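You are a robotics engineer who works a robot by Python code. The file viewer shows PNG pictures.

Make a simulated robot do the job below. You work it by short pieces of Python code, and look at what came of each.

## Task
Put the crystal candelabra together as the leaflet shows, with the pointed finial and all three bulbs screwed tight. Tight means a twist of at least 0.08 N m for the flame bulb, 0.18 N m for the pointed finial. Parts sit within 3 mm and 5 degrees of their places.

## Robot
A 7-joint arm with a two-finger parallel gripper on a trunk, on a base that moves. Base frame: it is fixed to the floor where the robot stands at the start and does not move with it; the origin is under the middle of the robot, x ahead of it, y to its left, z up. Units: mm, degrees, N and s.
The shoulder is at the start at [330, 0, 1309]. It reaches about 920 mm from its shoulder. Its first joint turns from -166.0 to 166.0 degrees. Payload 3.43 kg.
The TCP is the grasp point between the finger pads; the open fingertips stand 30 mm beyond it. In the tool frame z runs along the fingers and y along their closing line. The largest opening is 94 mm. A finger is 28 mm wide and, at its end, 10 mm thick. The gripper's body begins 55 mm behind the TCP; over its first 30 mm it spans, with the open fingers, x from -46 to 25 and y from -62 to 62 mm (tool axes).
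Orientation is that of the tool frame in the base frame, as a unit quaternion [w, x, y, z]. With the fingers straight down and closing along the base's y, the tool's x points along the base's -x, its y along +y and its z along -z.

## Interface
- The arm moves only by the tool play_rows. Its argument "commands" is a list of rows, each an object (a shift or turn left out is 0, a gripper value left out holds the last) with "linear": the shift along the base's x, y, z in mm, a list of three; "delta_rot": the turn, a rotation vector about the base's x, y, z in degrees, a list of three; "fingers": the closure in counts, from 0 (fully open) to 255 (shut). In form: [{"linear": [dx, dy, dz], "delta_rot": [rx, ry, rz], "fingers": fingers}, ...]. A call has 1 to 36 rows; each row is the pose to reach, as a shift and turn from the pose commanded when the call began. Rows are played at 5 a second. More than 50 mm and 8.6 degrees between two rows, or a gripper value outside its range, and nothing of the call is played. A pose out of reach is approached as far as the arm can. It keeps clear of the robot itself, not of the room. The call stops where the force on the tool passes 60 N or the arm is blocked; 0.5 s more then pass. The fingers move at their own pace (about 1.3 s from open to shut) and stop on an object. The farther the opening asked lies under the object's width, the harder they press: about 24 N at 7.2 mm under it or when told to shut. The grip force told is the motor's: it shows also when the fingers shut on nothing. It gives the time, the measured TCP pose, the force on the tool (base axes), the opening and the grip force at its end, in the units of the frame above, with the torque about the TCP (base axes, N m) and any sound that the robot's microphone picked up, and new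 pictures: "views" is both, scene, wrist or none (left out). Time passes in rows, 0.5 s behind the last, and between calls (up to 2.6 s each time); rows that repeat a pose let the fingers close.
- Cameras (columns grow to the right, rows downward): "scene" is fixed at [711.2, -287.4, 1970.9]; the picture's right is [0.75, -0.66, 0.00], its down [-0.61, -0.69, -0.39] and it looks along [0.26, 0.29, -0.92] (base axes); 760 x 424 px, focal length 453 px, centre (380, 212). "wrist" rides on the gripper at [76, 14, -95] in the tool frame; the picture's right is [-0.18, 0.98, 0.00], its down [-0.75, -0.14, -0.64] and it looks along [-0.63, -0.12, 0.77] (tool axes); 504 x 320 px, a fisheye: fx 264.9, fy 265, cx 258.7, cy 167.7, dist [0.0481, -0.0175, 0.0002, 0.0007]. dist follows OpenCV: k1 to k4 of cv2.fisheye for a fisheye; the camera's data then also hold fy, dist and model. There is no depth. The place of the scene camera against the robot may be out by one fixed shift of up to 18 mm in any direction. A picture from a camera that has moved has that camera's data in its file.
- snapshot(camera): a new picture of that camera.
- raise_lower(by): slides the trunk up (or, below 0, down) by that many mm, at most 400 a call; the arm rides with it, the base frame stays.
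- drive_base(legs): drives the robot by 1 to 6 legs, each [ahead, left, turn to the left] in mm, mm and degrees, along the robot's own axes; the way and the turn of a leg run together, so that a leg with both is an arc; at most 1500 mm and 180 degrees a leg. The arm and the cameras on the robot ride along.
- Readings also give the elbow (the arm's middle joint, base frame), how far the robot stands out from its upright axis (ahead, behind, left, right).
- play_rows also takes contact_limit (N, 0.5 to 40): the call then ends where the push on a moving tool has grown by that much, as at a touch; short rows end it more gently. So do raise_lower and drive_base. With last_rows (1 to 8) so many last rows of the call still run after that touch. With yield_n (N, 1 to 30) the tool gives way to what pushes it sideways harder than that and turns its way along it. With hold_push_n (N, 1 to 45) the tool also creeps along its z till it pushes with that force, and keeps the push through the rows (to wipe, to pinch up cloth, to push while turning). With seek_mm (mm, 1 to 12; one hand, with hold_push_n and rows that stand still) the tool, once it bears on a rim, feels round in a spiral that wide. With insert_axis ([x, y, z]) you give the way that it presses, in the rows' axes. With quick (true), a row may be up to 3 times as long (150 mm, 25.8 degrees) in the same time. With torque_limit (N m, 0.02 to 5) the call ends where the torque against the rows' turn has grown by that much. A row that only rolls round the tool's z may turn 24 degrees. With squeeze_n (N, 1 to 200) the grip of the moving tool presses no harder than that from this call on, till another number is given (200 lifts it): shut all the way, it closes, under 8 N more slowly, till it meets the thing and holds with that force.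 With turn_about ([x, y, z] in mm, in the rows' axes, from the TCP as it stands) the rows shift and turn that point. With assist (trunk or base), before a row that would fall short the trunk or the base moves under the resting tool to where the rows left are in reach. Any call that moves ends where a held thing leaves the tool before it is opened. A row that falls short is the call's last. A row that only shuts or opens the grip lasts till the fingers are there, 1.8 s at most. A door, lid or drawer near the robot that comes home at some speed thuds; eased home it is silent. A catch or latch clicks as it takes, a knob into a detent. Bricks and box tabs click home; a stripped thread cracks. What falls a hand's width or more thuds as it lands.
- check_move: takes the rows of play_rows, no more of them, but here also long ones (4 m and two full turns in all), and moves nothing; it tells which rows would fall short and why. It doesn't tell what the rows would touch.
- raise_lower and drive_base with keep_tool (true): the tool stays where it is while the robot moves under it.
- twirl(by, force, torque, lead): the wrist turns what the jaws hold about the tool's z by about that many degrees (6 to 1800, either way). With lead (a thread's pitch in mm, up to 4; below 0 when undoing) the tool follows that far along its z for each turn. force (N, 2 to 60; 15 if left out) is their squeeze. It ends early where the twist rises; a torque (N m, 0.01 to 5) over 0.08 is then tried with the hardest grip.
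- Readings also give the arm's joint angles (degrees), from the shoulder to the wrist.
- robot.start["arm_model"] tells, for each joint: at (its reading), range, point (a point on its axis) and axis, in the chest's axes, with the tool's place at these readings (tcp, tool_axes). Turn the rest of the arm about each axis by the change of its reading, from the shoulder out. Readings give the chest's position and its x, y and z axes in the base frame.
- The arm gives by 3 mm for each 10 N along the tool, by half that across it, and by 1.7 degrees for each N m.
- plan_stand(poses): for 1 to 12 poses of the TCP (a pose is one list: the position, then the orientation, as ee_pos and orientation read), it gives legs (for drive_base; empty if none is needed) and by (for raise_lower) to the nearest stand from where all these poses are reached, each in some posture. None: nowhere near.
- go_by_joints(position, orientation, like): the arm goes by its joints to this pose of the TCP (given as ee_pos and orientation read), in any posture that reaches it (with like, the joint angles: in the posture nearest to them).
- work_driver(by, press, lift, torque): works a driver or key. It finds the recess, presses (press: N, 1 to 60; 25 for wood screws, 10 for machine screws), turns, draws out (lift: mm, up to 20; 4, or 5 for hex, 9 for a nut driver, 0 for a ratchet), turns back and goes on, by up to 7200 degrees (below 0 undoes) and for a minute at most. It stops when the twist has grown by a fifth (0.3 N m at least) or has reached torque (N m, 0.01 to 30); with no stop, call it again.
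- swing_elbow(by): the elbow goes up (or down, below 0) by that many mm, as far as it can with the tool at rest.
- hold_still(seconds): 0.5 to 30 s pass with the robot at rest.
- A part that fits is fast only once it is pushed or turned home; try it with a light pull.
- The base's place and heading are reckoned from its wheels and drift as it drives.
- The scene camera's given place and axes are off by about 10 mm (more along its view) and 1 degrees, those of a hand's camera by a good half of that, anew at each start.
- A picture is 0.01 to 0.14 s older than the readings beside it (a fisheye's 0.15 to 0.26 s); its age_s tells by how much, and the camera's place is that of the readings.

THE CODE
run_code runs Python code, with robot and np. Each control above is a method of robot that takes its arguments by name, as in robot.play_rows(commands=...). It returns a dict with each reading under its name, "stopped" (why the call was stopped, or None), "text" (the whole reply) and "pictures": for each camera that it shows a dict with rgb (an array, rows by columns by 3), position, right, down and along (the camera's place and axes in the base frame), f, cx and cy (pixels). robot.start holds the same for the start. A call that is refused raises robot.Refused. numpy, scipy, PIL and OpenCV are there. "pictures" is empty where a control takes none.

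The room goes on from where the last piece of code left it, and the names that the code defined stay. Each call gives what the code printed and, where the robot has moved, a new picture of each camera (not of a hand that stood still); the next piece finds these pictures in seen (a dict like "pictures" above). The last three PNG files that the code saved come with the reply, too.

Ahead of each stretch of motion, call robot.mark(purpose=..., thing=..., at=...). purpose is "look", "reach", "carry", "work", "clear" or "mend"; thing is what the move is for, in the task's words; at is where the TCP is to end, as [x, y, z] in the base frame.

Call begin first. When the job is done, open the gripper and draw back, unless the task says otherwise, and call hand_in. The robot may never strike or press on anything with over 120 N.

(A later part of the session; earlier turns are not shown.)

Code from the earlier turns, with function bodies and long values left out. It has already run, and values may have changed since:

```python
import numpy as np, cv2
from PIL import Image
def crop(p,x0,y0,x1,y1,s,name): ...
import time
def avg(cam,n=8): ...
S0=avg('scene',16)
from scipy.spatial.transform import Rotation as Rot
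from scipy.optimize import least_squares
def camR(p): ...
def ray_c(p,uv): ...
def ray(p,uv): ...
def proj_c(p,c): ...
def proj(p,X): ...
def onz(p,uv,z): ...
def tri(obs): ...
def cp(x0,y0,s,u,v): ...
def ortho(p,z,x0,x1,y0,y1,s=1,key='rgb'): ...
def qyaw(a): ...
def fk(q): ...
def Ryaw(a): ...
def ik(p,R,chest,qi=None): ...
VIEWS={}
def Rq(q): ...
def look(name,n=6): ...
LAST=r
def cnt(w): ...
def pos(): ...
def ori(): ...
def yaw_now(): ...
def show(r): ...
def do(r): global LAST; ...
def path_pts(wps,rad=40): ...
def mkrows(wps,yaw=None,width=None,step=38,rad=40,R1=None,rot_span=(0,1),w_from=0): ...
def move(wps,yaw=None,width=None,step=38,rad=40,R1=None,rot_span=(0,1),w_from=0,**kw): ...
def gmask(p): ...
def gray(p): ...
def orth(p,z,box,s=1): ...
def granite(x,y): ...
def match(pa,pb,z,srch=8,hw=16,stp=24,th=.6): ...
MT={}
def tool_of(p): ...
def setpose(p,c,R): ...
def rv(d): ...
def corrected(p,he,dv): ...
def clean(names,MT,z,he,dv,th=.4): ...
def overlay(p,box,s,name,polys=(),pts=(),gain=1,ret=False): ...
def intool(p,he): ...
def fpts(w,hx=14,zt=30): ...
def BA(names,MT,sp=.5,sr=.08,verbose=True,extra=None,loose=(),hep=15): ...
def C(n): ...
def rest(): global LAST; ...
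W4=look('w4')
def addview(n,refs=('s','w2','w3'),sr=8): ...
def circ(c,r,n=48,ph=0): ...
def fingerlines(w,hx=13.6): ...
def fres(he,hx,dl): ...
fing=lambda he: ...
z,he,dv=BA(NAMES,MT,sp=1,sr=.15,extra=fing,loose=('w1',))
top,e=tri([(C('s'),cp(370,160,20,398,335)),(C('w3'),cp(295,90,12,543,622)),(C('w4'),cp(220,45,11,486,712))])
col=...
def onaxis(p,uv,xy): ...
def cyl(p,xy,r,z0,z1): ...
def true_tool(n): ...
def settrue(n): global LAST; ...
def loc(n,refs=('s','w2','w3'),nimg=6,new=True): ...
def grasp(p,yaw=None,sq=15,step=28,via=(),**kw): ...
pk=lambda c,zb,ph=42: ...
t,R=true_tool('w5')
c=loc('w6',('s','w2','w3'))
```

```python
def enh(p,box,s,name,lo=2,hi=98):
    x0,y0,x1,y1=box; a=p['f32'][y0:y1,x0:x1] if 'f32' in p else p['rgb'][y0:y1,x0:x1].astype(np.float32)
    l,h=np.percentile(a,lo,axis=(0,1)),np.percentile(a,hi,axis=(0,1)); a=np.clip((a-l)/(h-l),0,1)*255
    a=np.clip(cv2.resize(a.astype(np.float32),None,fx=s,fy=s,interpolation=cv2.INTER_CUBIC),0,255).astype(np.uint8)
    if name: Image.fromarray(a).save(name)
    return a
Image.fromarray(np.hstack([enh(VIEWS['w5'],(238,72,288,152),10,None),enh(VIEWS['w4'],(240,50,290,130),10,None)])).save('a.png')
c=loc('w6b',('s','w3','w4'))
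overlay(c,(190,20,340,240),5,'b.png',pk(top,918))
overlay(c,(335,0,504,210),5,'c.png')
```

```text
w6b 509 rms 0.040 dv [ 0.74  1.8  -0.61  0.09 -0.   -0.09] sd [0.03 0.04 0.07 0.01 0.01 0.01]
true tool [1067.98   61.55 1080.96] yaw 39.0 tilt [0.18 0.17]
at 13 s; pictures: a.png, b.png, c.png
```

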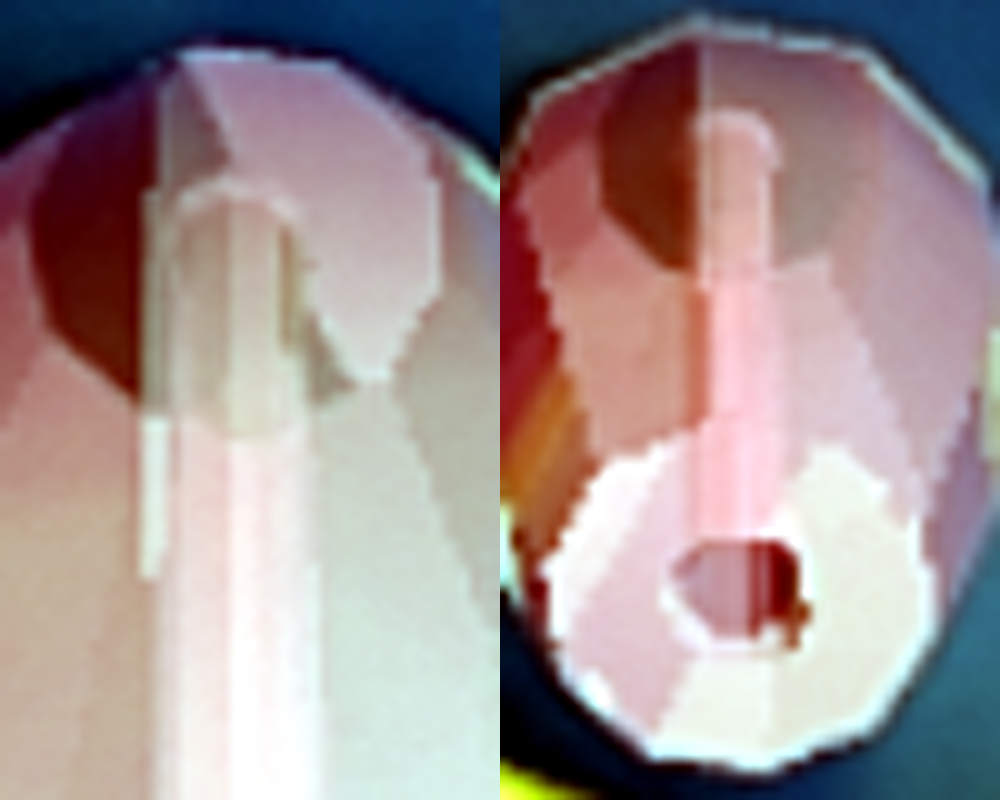

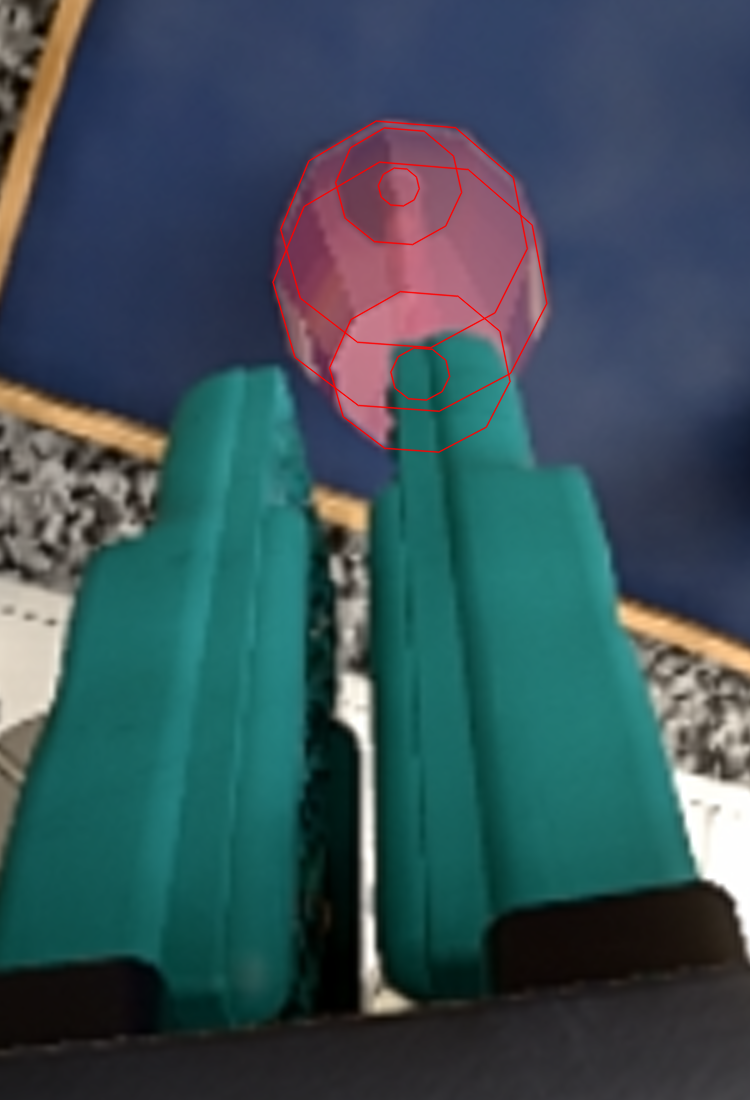

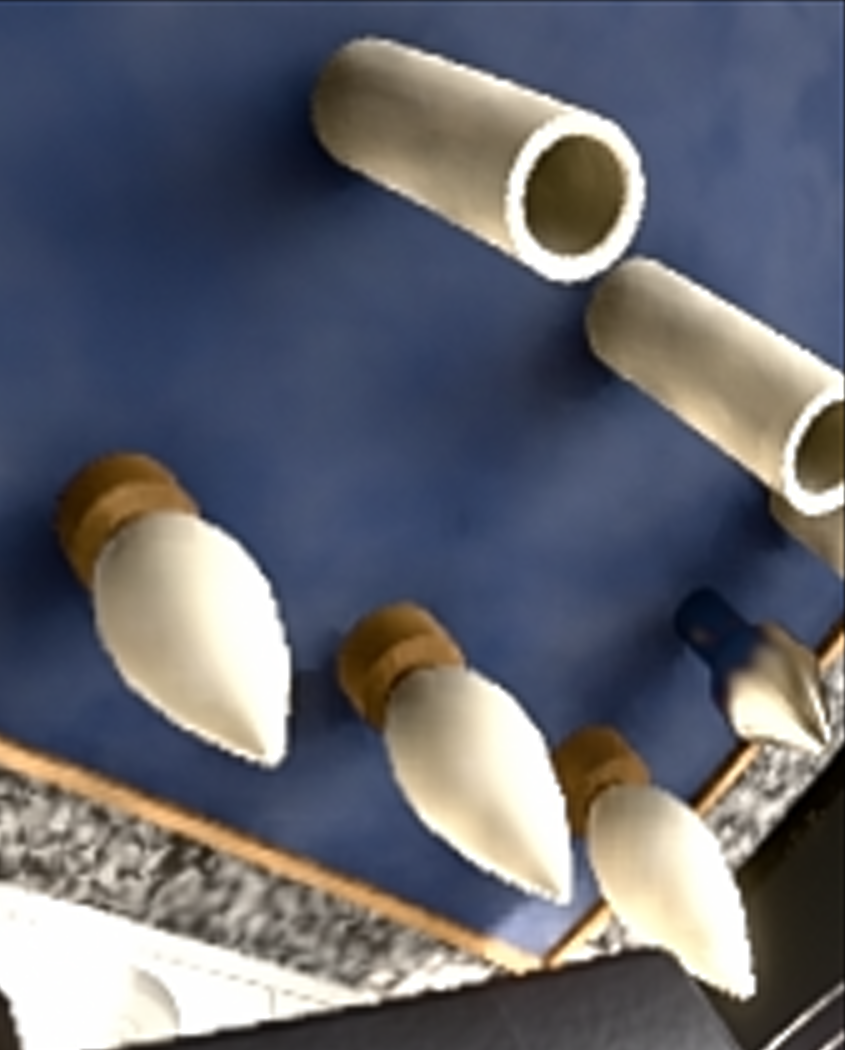

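```python
print('peg top?',onaxis(C('w5'),cp(238,72,10,240,390),[1072,72.8]),onaxis(C('w4'),cp(240,50,10,243,245),[1072,72.8]))
ct=intool(W4,he)
print('rail end',least_squares(lambda t:proj(ct,[13,33,t[0]])[0]-cp(315,68,10,262,380),[10.]).x)
robot.mark(purpose='mend',thing='pink crystal',at=[1072,73,967])
p0=pos(); tgt=np.array([1071.6,73.1,0]); drv=np.degrees(Rot.from_matrix(Ryaw(42)@ori().T).as_rotvec())
rows=[]
for a,zz in[(.15,1079),(.4,1075),(.7,1068),(.9,1058),(1,1045),(1,1028),(1,1008),(1,989),(1,975),(1,968),(1,967)]:
    rows.append({'linear':[a*(tgt[0]-p0[0]),a*(tgt[1]-p0[1]),zz-p0[2]],'delta_rot':list(a*drv),'fingers':cnt(58)})
do(robot.play_rows(commands=rows,squeeze_n=200))
```

```text
peg top? (np.float64(938.7), array([ 1.42, -0.04])) (np.float64(943.2), array([-1.23,  0.03]))
rail end [3.9]
t 15.2 pos [1070.1, 73.7, 968.4] yaw 42.2 tilt [-0.04  0.11] F [1.1, 0.2, 0.9] T [-0.01, 0.02, 0.03] w 58.2 ff 0.0 stopped None
    {"joints allow a turn about the tool's z of": [180.0, -190.0]}
at 15 s; pictures: scene, wrist
```

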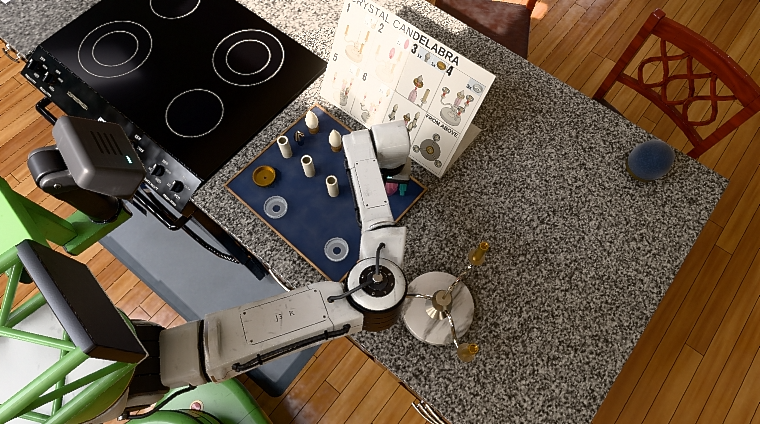

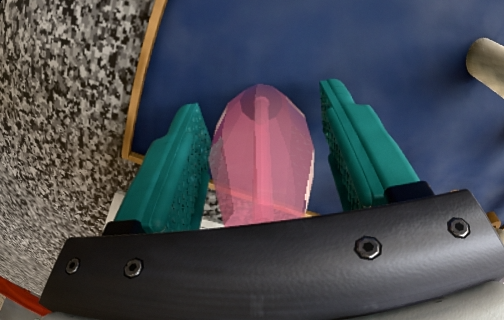

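```python
c=loc('w7',('s','w3','w4'))
t,R=true_tool('w7')
rails=[t+np.linspace([sx*10.8,sy*(29.1-2),3],[sx*10.8,sy*(29.1-2),-28],8)@R.T for sx in(1,-1) for sy in(1,-1)]
overlay(c,(170,60,360,240),6,'a.png',pk([1071.6,73.1],918)+rails)
enh(c,(200,75,325,235),7,'b.png');
```

```text
w7 196 rms 0.052 dv [ 0.21  0.71  0.59  0.01 -0.04  0.01] sd [0.03 0.04 0.08 0.02 0.01 0.01]
true tool [1069.94   72.2   968.44] yaw 42.0 tilt [0.06 0.21]
at 15 s; pictures: a.png, b.png
```

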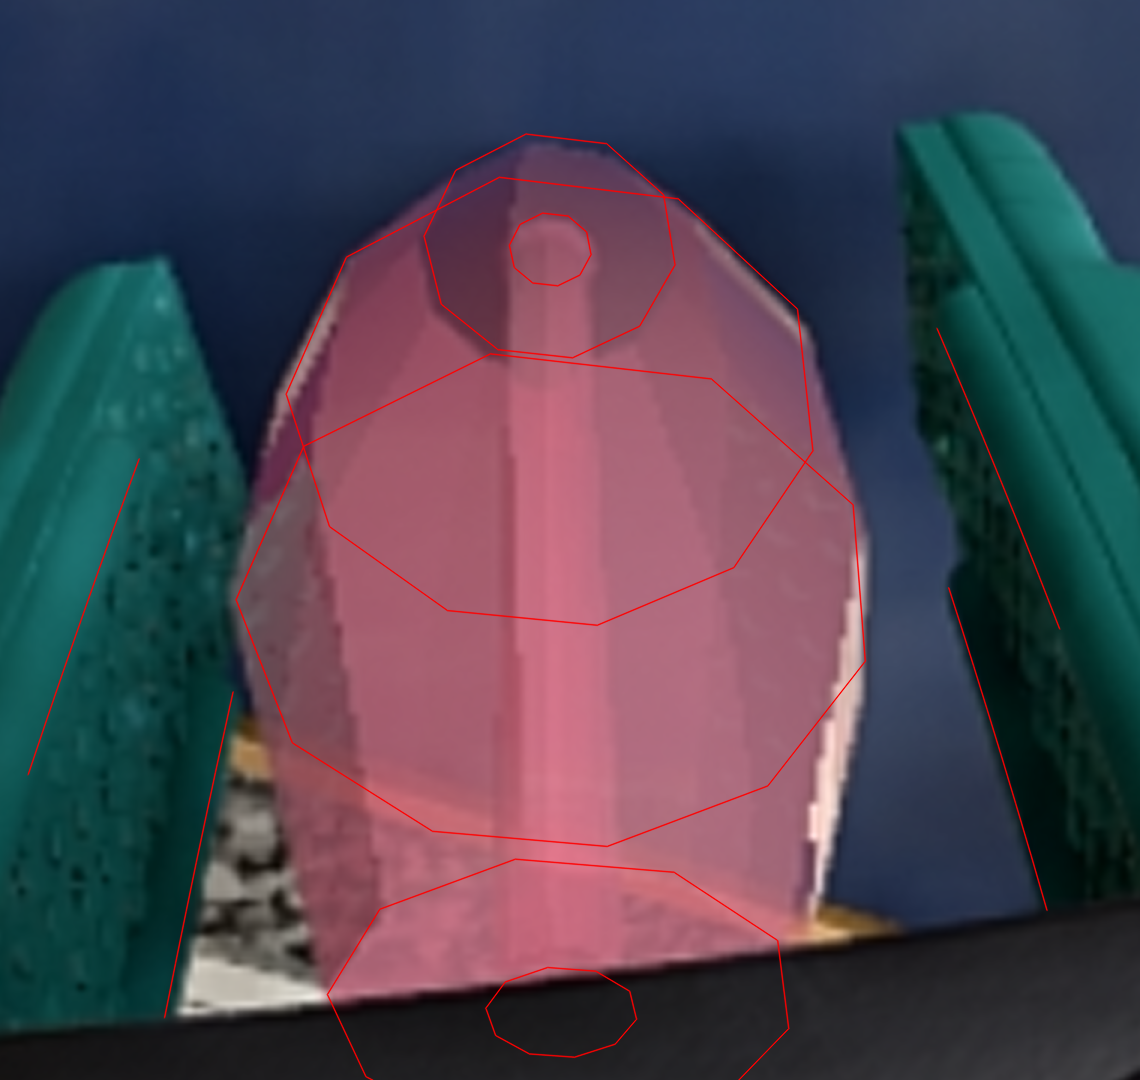

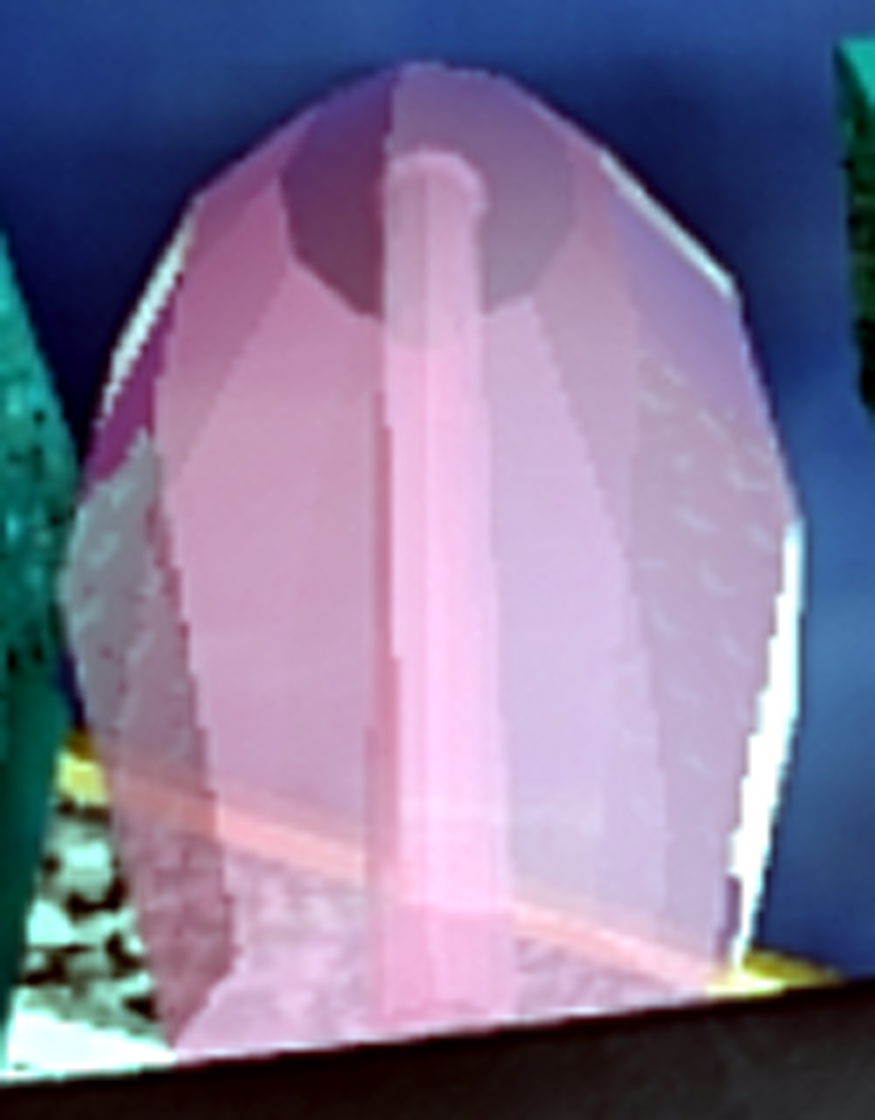

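```python
d=np.array([1071.7,73.2,966])-pos()
rows=[{'linear':list(d),'fingers':cnt(50)},{'linear':list(d),'fingers':255}]
r=do(robot.play_rows(commands=rows))
if r['finger_force']>15:
    rows=[{'linear':[0,0,a]} for a in (1,3,6,10,14,18,22,26,29,30)]
    do(robot.play_rows(commands=rows,contact_limit=8))
```

```text
t 16.6 pos [1073.1, 73.8, 964.5] yaw 42.1 tilt [ 0.23 -0.28] F [-0.1, 0.1, 0.4] T [0.0, -0.03, 0.01] w 41.7 ff 24.0 stopped None
    {"joints allow a turn about the tool's z of": [160.0, -190.0]}
t 19.5 pos [1072.1, 75.0, 994.8] yaw 42.1 tilt [ 0.23 -0.28] F [0.7, -0.2, -2.5] T [-0.03, 0.03, -0.04] w 41.7 ff 24.3 stopped None
    {"joints allow a turn about the tool's z of": [170.0, -190.0]}
at 20 s; pictures: scene, wrist
```

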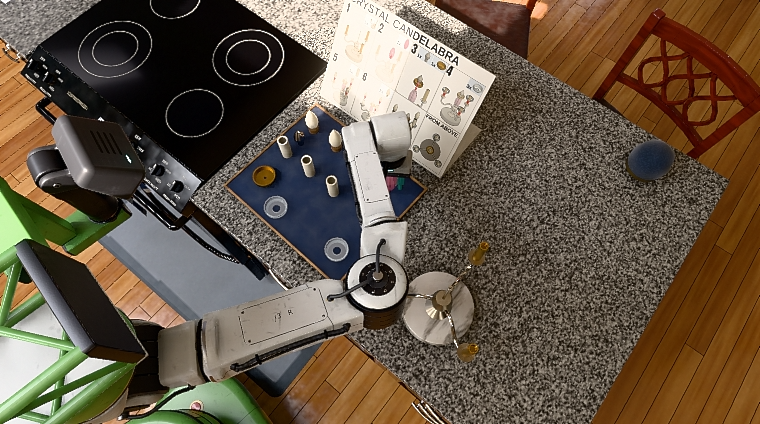

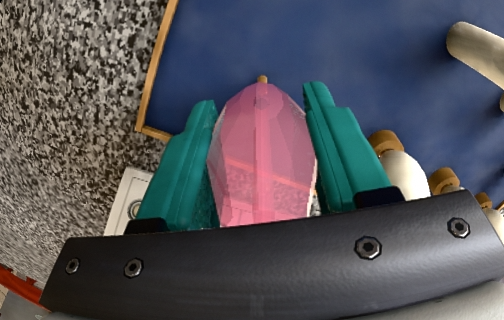

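```python
c=loc('w8',('s','w3','w4'))
t,R=true_tool('w8')
overlay(c,(190,60,340,240),6,'a.png',cyl(c,[1071.7,73.1],3,919,940))
enh(c,(200,65,325,235),7,'b.png');
```

```text
w8 299 rms 0.072 dv [ 1.61 -0.1   1.41  0.06 -0.05 -0.06] sd [0.03 0.04 0.07 0.02 0.01 0.01]
true tool [1074.02   73.85  994.83] yaw 42.0 tilt [ 0.21 -0.03]
at 20 s; pictures: a.png, b.png
```

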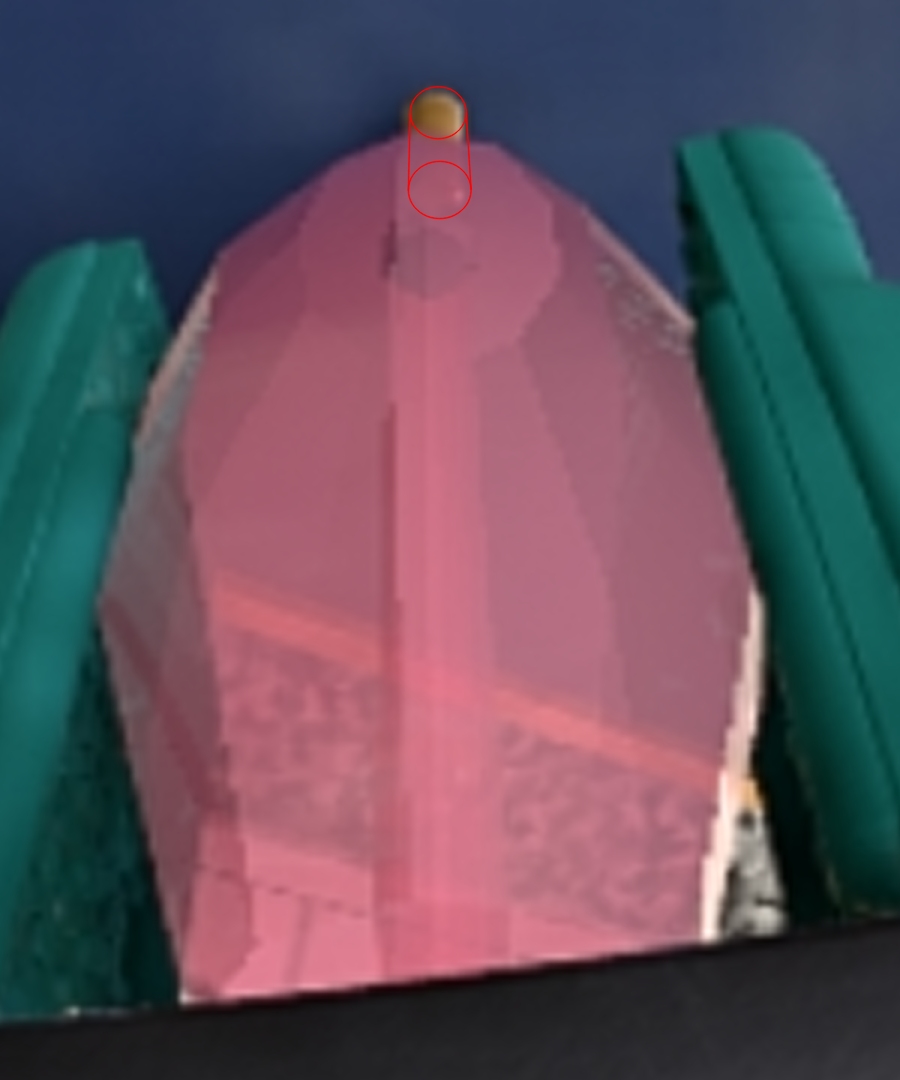

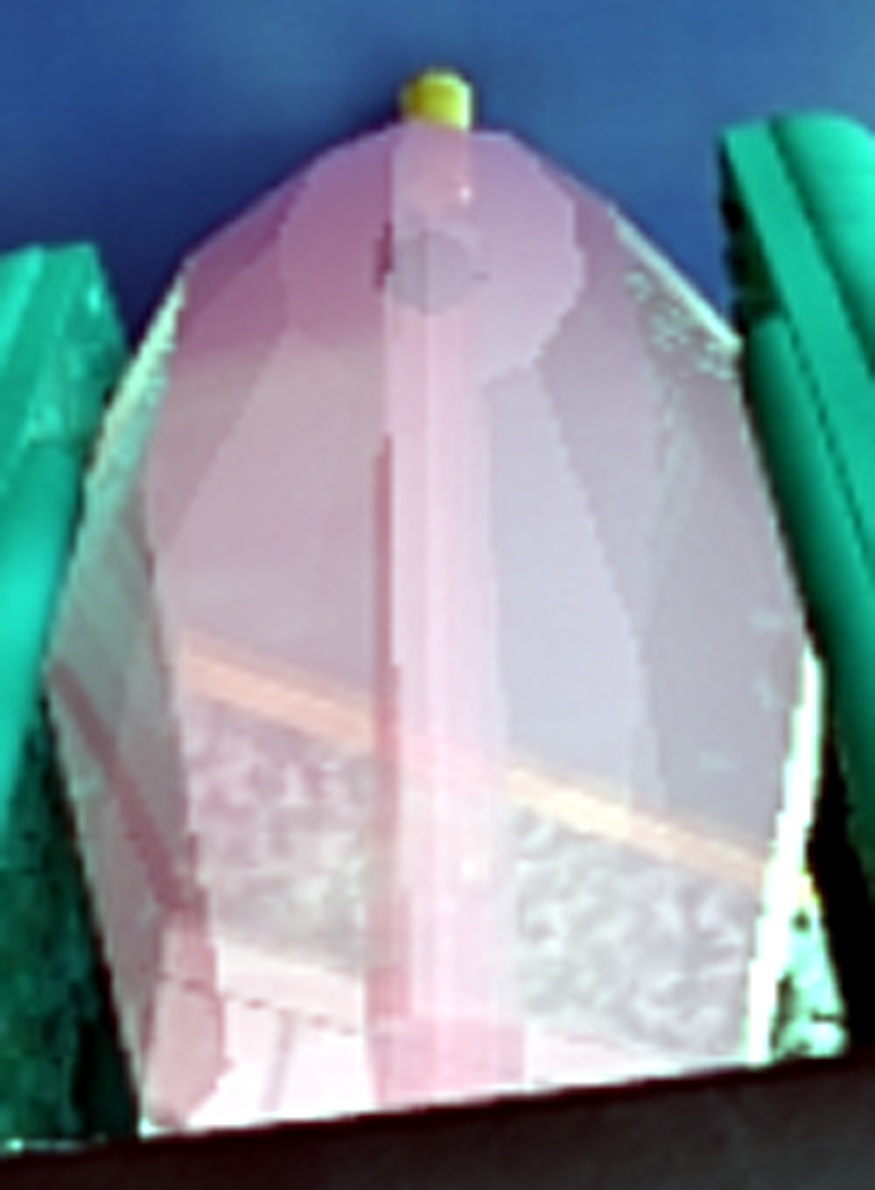

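```python
ct=intool(W4,he)
def intool_at(uv,zt): return onz(intool(W4,he),uv,zt)[0]
print(intool_at(cp(190,60,6,432,260),45.5),intool_at(cp(190,60,6,444,930),-35))
robot.mark(purpose='carry',thing='pink crystal',at=[950,-219,1085])
move([[1068,60,1090],[1000,-100,1215],[950.4,-219.3,1215],[950.4,-219.3,1194]],yaw=10,rad=[70,70,15],step=34,rot_span=(.1,.9))
if not LAST['stopped']:
    c=loc('w9',('s','w2','w3'))
    overlay(c,(215,30,315,150),9,'a.png',cyl(c,col,2.5,col[2],1140.5)+[circ(col,15.7)])
    enh(c,(225,55,305,135),12,'b.png');
```

```text
[-0.47 -0.14 45.5 ] [  1.59   0.44 -35.  ]
t 23.2 pos [946.7, -218.7, 1193.1] yaw 10.2 tilt [-0.11 -0.01] F [0.4, -0.2, -1.5] T [0.0, 0.01, 0.02] w 41.7 ff 23.8 stopped None
    {"joints allow a turn about the tool's z of": [150.0, -200.0]}
w9 663 rms 0.068 dv [ 2.25 -0.26  0.51  0.02  0.02 -0.04] sd [0.04 0.05 0.03 0.01 0.01 0.  ]
true tool [ 949.68 -219.13 1193.47] yaw 10.1 tilt [-0.19 -0.06]
at 23 s; pictures: scene, wrist, a.png, b.png
```

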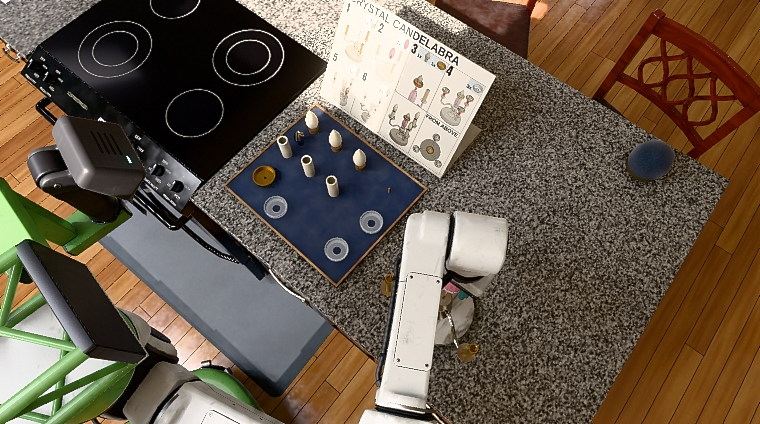

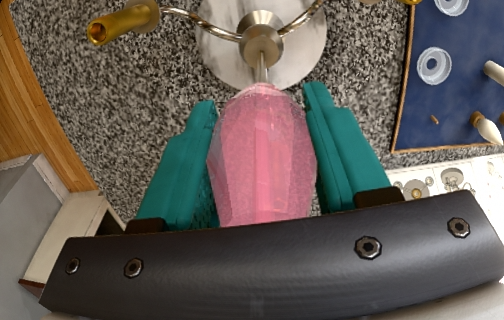

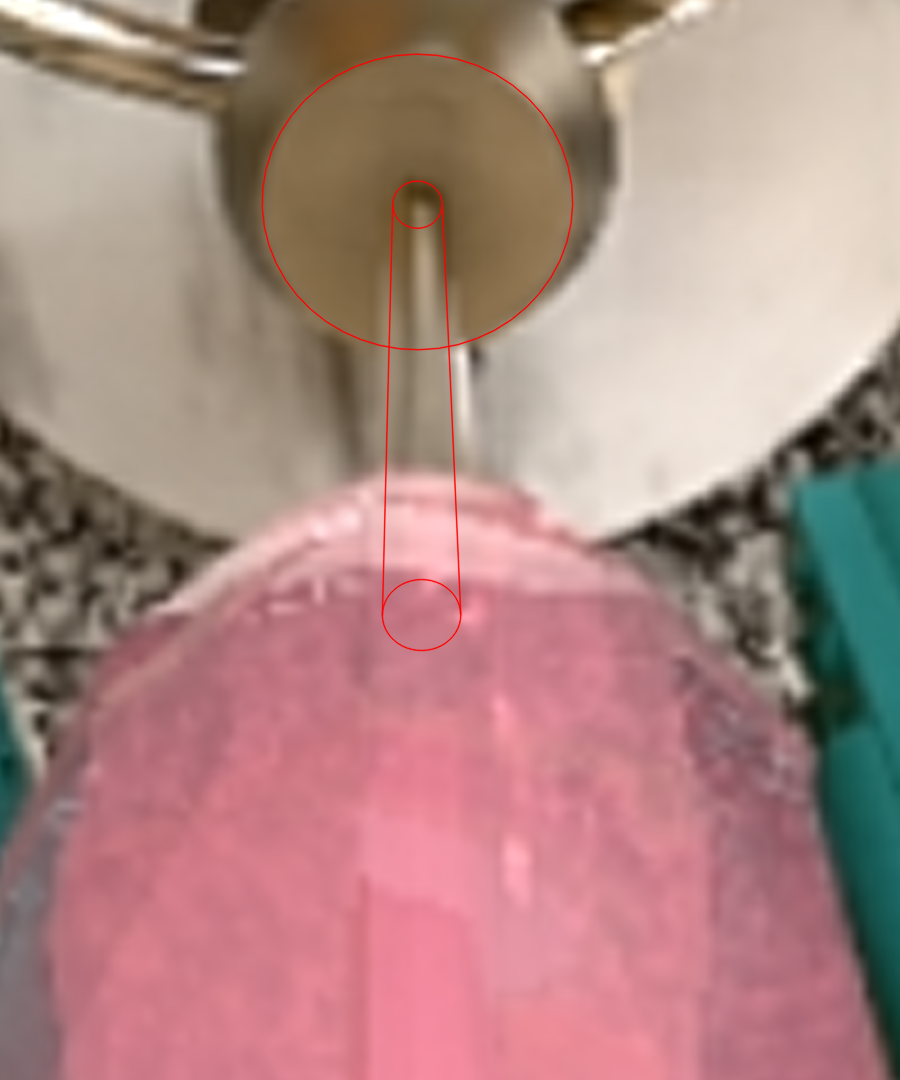

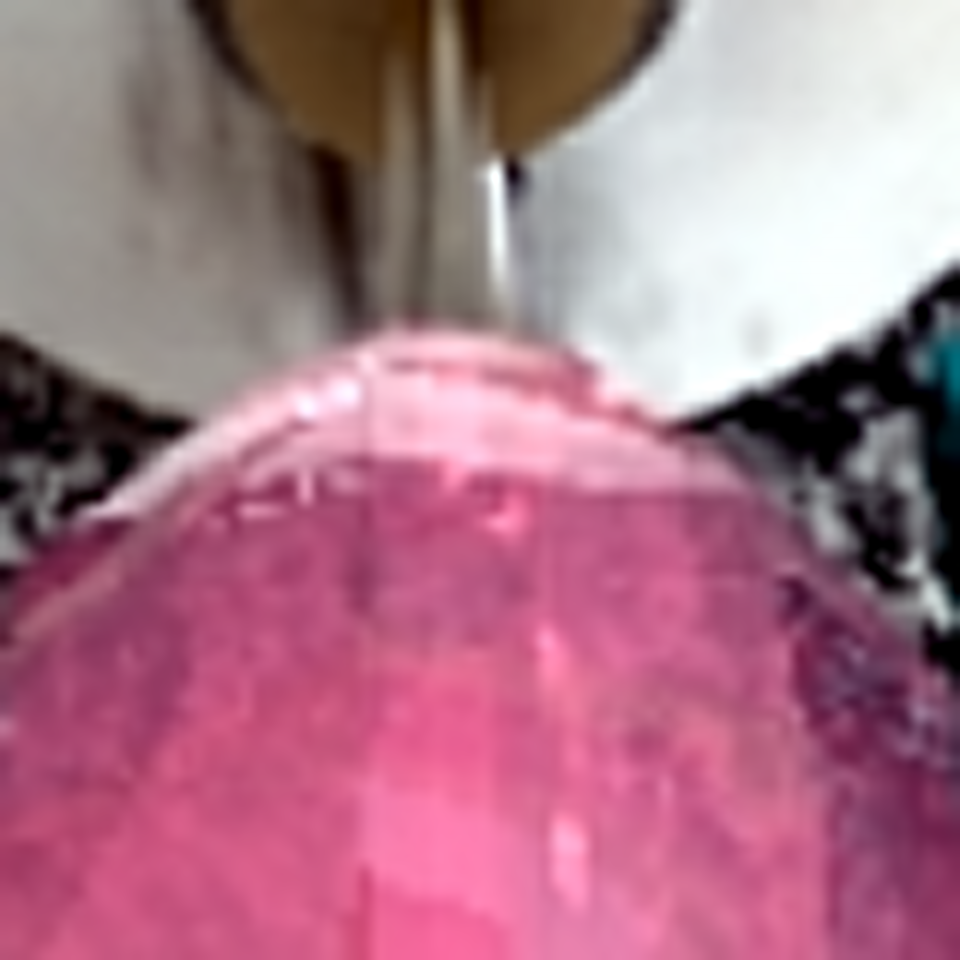

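```python
def down(dxy,dz,slow=14,lim=4,stp0=2.5,**kw):
    zs=list(np.arange(stp0,min(slow,dz),stp0)); 
    zs+=list(np.arange((zs[-1] if zs else 0)+5,dz-4,5))
    zs+=[a for a in (dz-4,dz-1.5) if not zs or a>zs[-1]+.5]+[dz]
    rows=[{'linear':[float(dxy[0]),float(dxy[1]),-float(a)]} for a in zs]
    return do(robot.play_rows(commands=rows,contact_limit=lim,**kw))
down([.4,-.1],1193.5-1086,lim=4);
```

```text
t 25.8 pos [949.4, -220.3, 1162.4] yaw 10.3 tilt [0.34 0.03] F [2.3, 0.7, -2.2] T [0.02, -0.14, -0.01] w 41.7 ff 23.9 stopped stopped in row 11: the force on the tool changed by as much as was asked; the commanded pose now lies on the row's line, as far along as the tool got
    {"joints allow a turn about the tool's z of": [150.0, -200.0], 'stopped in row 11': "the force on the tool changed by as much as was asked; the commanded pose now lies on the row's line, as far along as the tool got"}
at 26 s; pictures: scene, wrist
```

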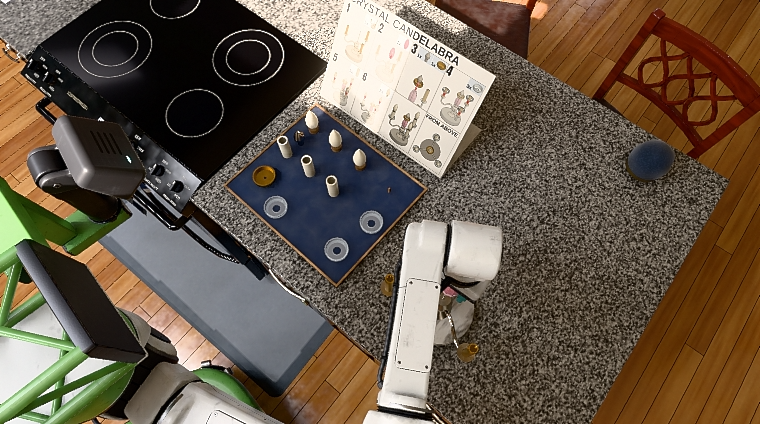

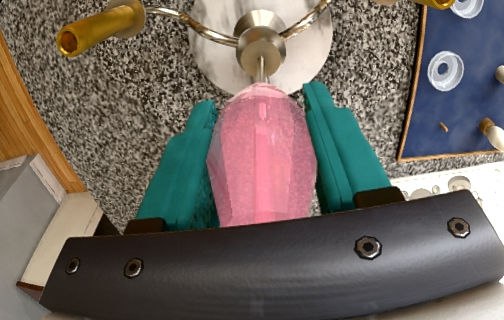

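```python
c=loc('w10',('s','w2','w3'))
overlay(c,(215,30,315,150),9,'a.png',cyl(c,col,2.5,col[2],1140.5)+[circ(col,15.7)])
```

```text
w10 638 rms 0.068 dv [ 3.34  1.41 -0.49 -0.03 -0.08 -0.03] sd [0.04 0.04 0.03 0.01 0.01 0.  ]
true tool [ 951.5  -219.14 1161.66] yaw 10.2 tilt [0.34 0.08]
at 26 s; pictures: a.png
```

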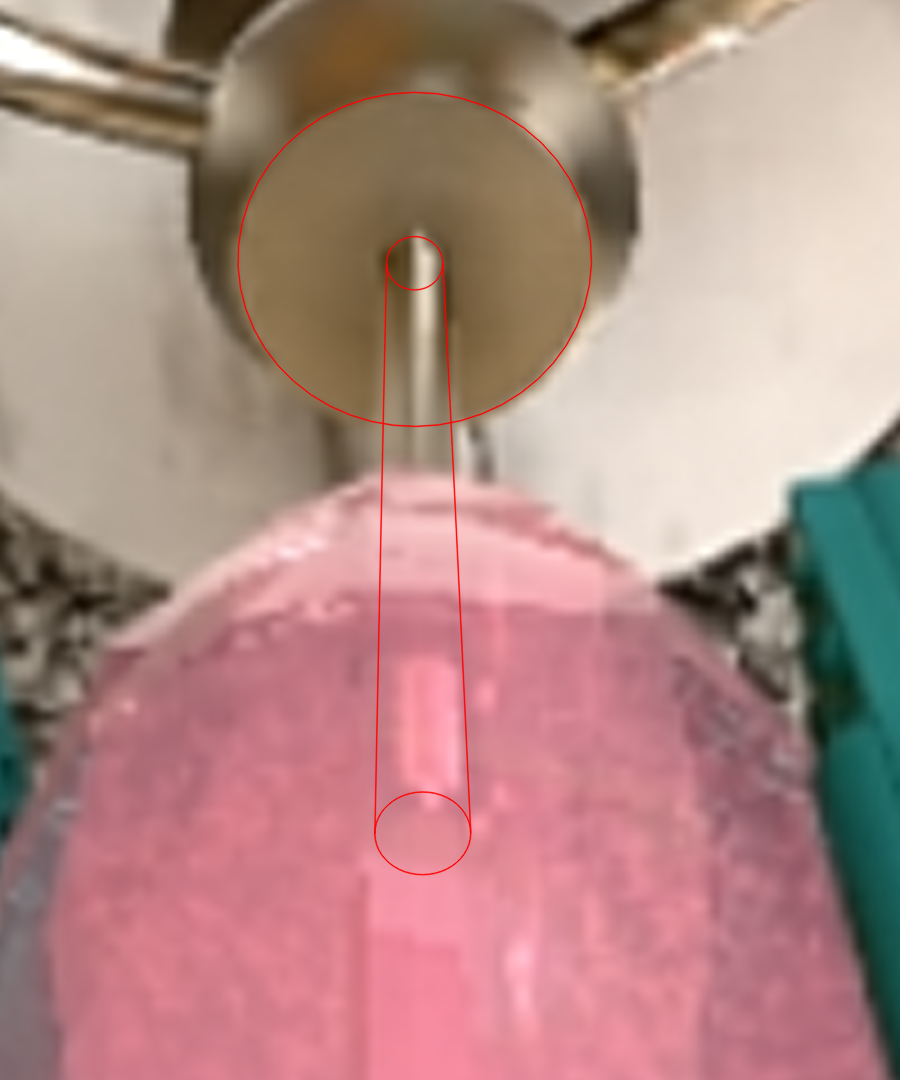

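```python
down([.5,.1],1161.7-1085.5,slow=5,lim=7)
c=loc('w11',('s','w2','w3'))
overlay(c,(190,60,340,240),6,'a.png',cyl(c,col,2.5,col[2],1140.5)+[circ(col,15.7)])
enh(c,(215,65,315,145),10,'b.png');
```

```text
t 29.5 pos [949.5, -219.4, 1086.5] yaw 10.3 tilt [ 0.24 -0.09] F [1.5, 2.0, -1.1] T [0.08, -0.08, 0.01] w 41.7 ff 24.5 stopped None
    {"joints allow a turn about the tool's z of": [140.0, -200.0]}
w11 501 rms 0.080 dv [ 1.9   0.68  2.31  0.   -0.08 -0.09] sd [0.03 0.04 0.02 0.01 0.01 0.  ]
true tool [ 951.41 -219.55 1087.13] yaw 10.2 tilt [0.32 0.07]
at 30 s; pictures: scene, wrist, a.png, b.png
```

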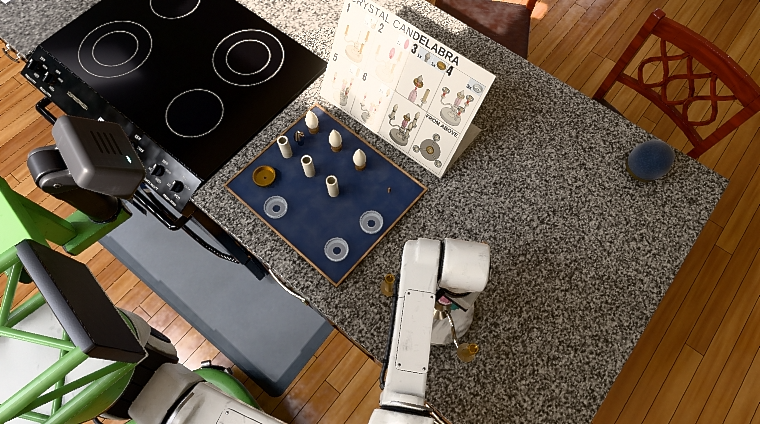

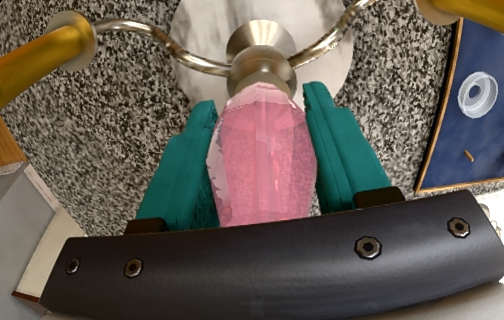

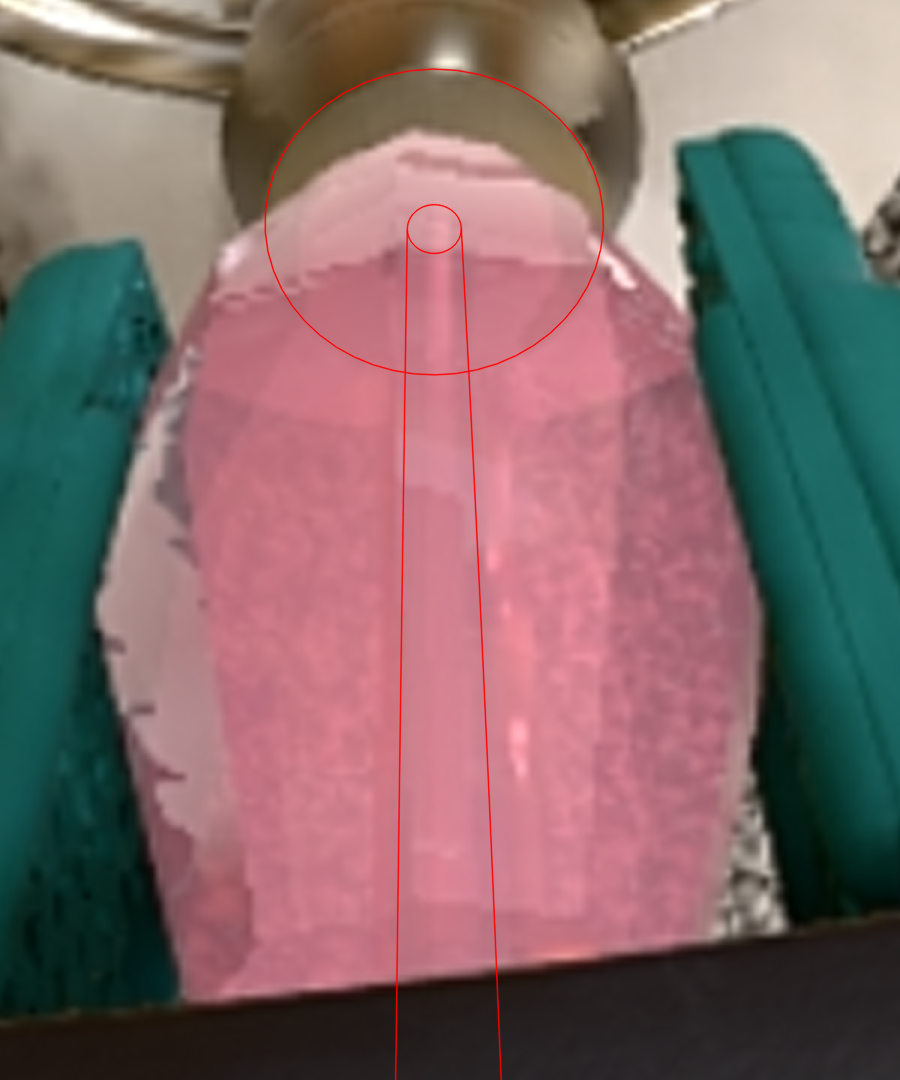

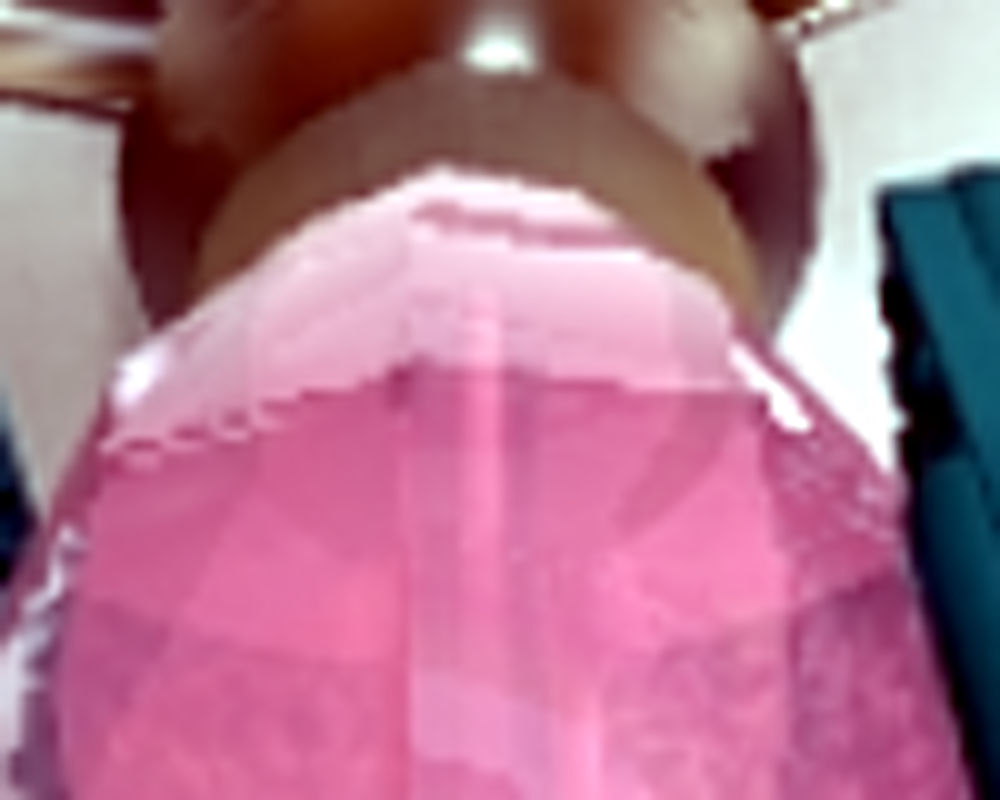

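```python
rows=[{'linear':[0.1,0.25,-a]} for a in (1,2,3,4,5,6,7)]
do(robot.play_rows(commands=rows,contact_limit=3.5))
c=loc('w12',('s','w2','w3'))
overlay(c,(190,60,340,240),6,'a.png',cyl(c,col,2.5,col[2],1140.5)+[circ(col,15.7)])
```

```text
t 30.5 pos [949.6, -219.4, 1086.3] yaw 10.3 tilt [0.1  0.12] F [-0.1, 0.9, -1.6] T [0.05, -0.02, 0.03] w 41.7 ff 24.2 stopped stopped in row 2: the force on the tool changed by as much as was asked; the commanded pose now lies on the row's line, as far along as the tool got
    {"joints allow a turn about the tool's z of": [140.0, -200.0], 'stopped in row 2': "the force on the tool changed by as much as was asked; the commanded pose now lies on the row's line, as far along as the tool got"}
w12 499 rms 0.074 dv [ 1.92  0.61  0.68 -0.03 -0.07 -0.1 ] sd [0.03 0.03 0.02 0.01 0.01 0.  ]
true tool [ 951.55 -219.63 1085.33] yaw 10.2 tilt [0.25 0.07]
at 30 s; pictures: scene, wrist, a.png
```

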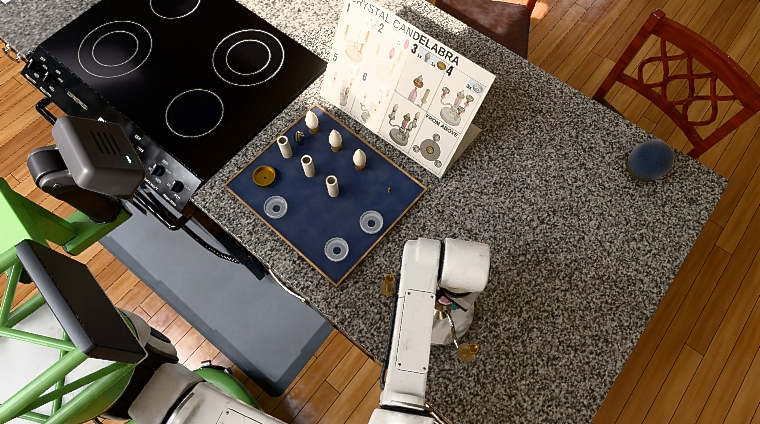

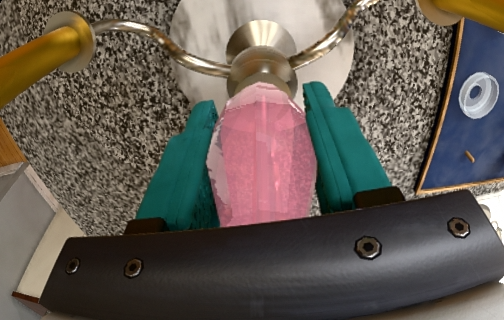

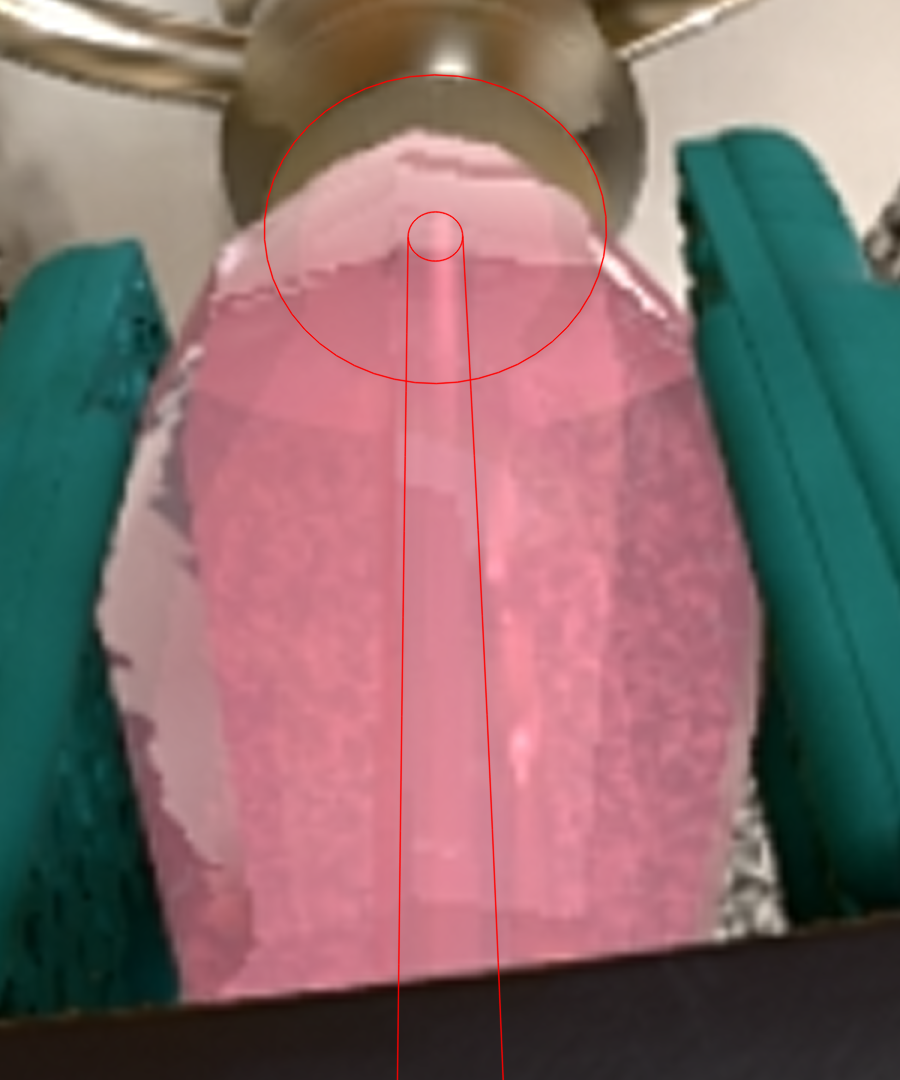

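```python
NAMES=['w0','w1','w2','w3','w4','w5','w6','w7','w8','w9','w10','w11','s']
MTs={k:(v[::max(1,len(v)//60)]) for k,v in MT.items()}
t0=time.time()
o=BA(NAMES,MTs,sp=1,sr=.08,extra=lambda he:fres(he,13.6,1)/5,loose=('w1',)); print(time.time()-t0)
overlay(S0,(245,158,285,195),22,'a.png'); overlay(VIEWS['w3'],(470,0,504,40),20,'b.png'); overlay(S0,(265,100,335,170),14,'c.png')
```

```text
w0 w1 58 0.052; w1 w2 91 0.084; w2 w3 93 0.061; w1 w3 66 0.082; w0 w2 52 0.070; w0 s 78 0.064; w1 s 77 0.063; w2 s 66 0.058; w3 s 75 0.073; s w4 84 0.052; w2 w4 88 0.084; w3 w4 111 0.057; s w5 71 0.049; w3 w5 64 0.058; w4 w5 68 0.017; s w6 74 0.044; w2 w6 111 0.077; w3 w6 119 0.048; s w7 69 0.049; w3 w7 62 0.064; w4 w7 65 0.017; s w8 103 0.045; w3 w8 95 0.049; w4 w8 101 0.102; s w9 65 0.056; w2 w9 66 0.086; w3 w9 69 0.084; s w10 63 0.057; w2 w10 113 0.077; w3 w10 70 0.083; s w11 67 0.075; w2 w11 56 0.119; w3 w11 89 0.088; 
z 912.485366213679 he [-13.23  -3.26   9.46   0.25   0.16   0.48] sd [1.57 0.75 0.46 1.31 0.03 0.03 0.13]
w0 [-0.21  0.56 -0.15  0.03 -0.11 -0.08]
w1 [-3.26  0.68 -0.92  0.05 -0.15  0.02]
w2 [-2.71 -1.28 -1.02 -0.13  0.02  0.01]
w3 [ 0.39  0.76 -0.92  0.03  0.01  0.01]
w4 [-1.45 -0.44  1.19 -0.09  0.16  0.06]
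w5 [ 1.48 -0.09 -1.84  0.03 -0.07  0.01]
w6 [-0.33  1.04 -0.97  0.07  0.02 -0.05]
w7 [-0.68 -0.15  0.28 -0.    0.    0.05]
w8 [ 0.7  -0.98  1.04  0.04 -0.02 -0.01]
w9 [ 0.65 -0.43  0.52  0.01  0.04 -0.03]
w10 [ 1.78  1.15 -0.47 -0.03 -0.05 -0.01]
w11 [ 0.39  0.33  2.27  0.01 -0.04 -0.07]
s [15.34 17.6   3.92 -0.53  0.49 -1.01]
4.87819766998291
at 30 s; pictures: a.png, b.png, c.png
```

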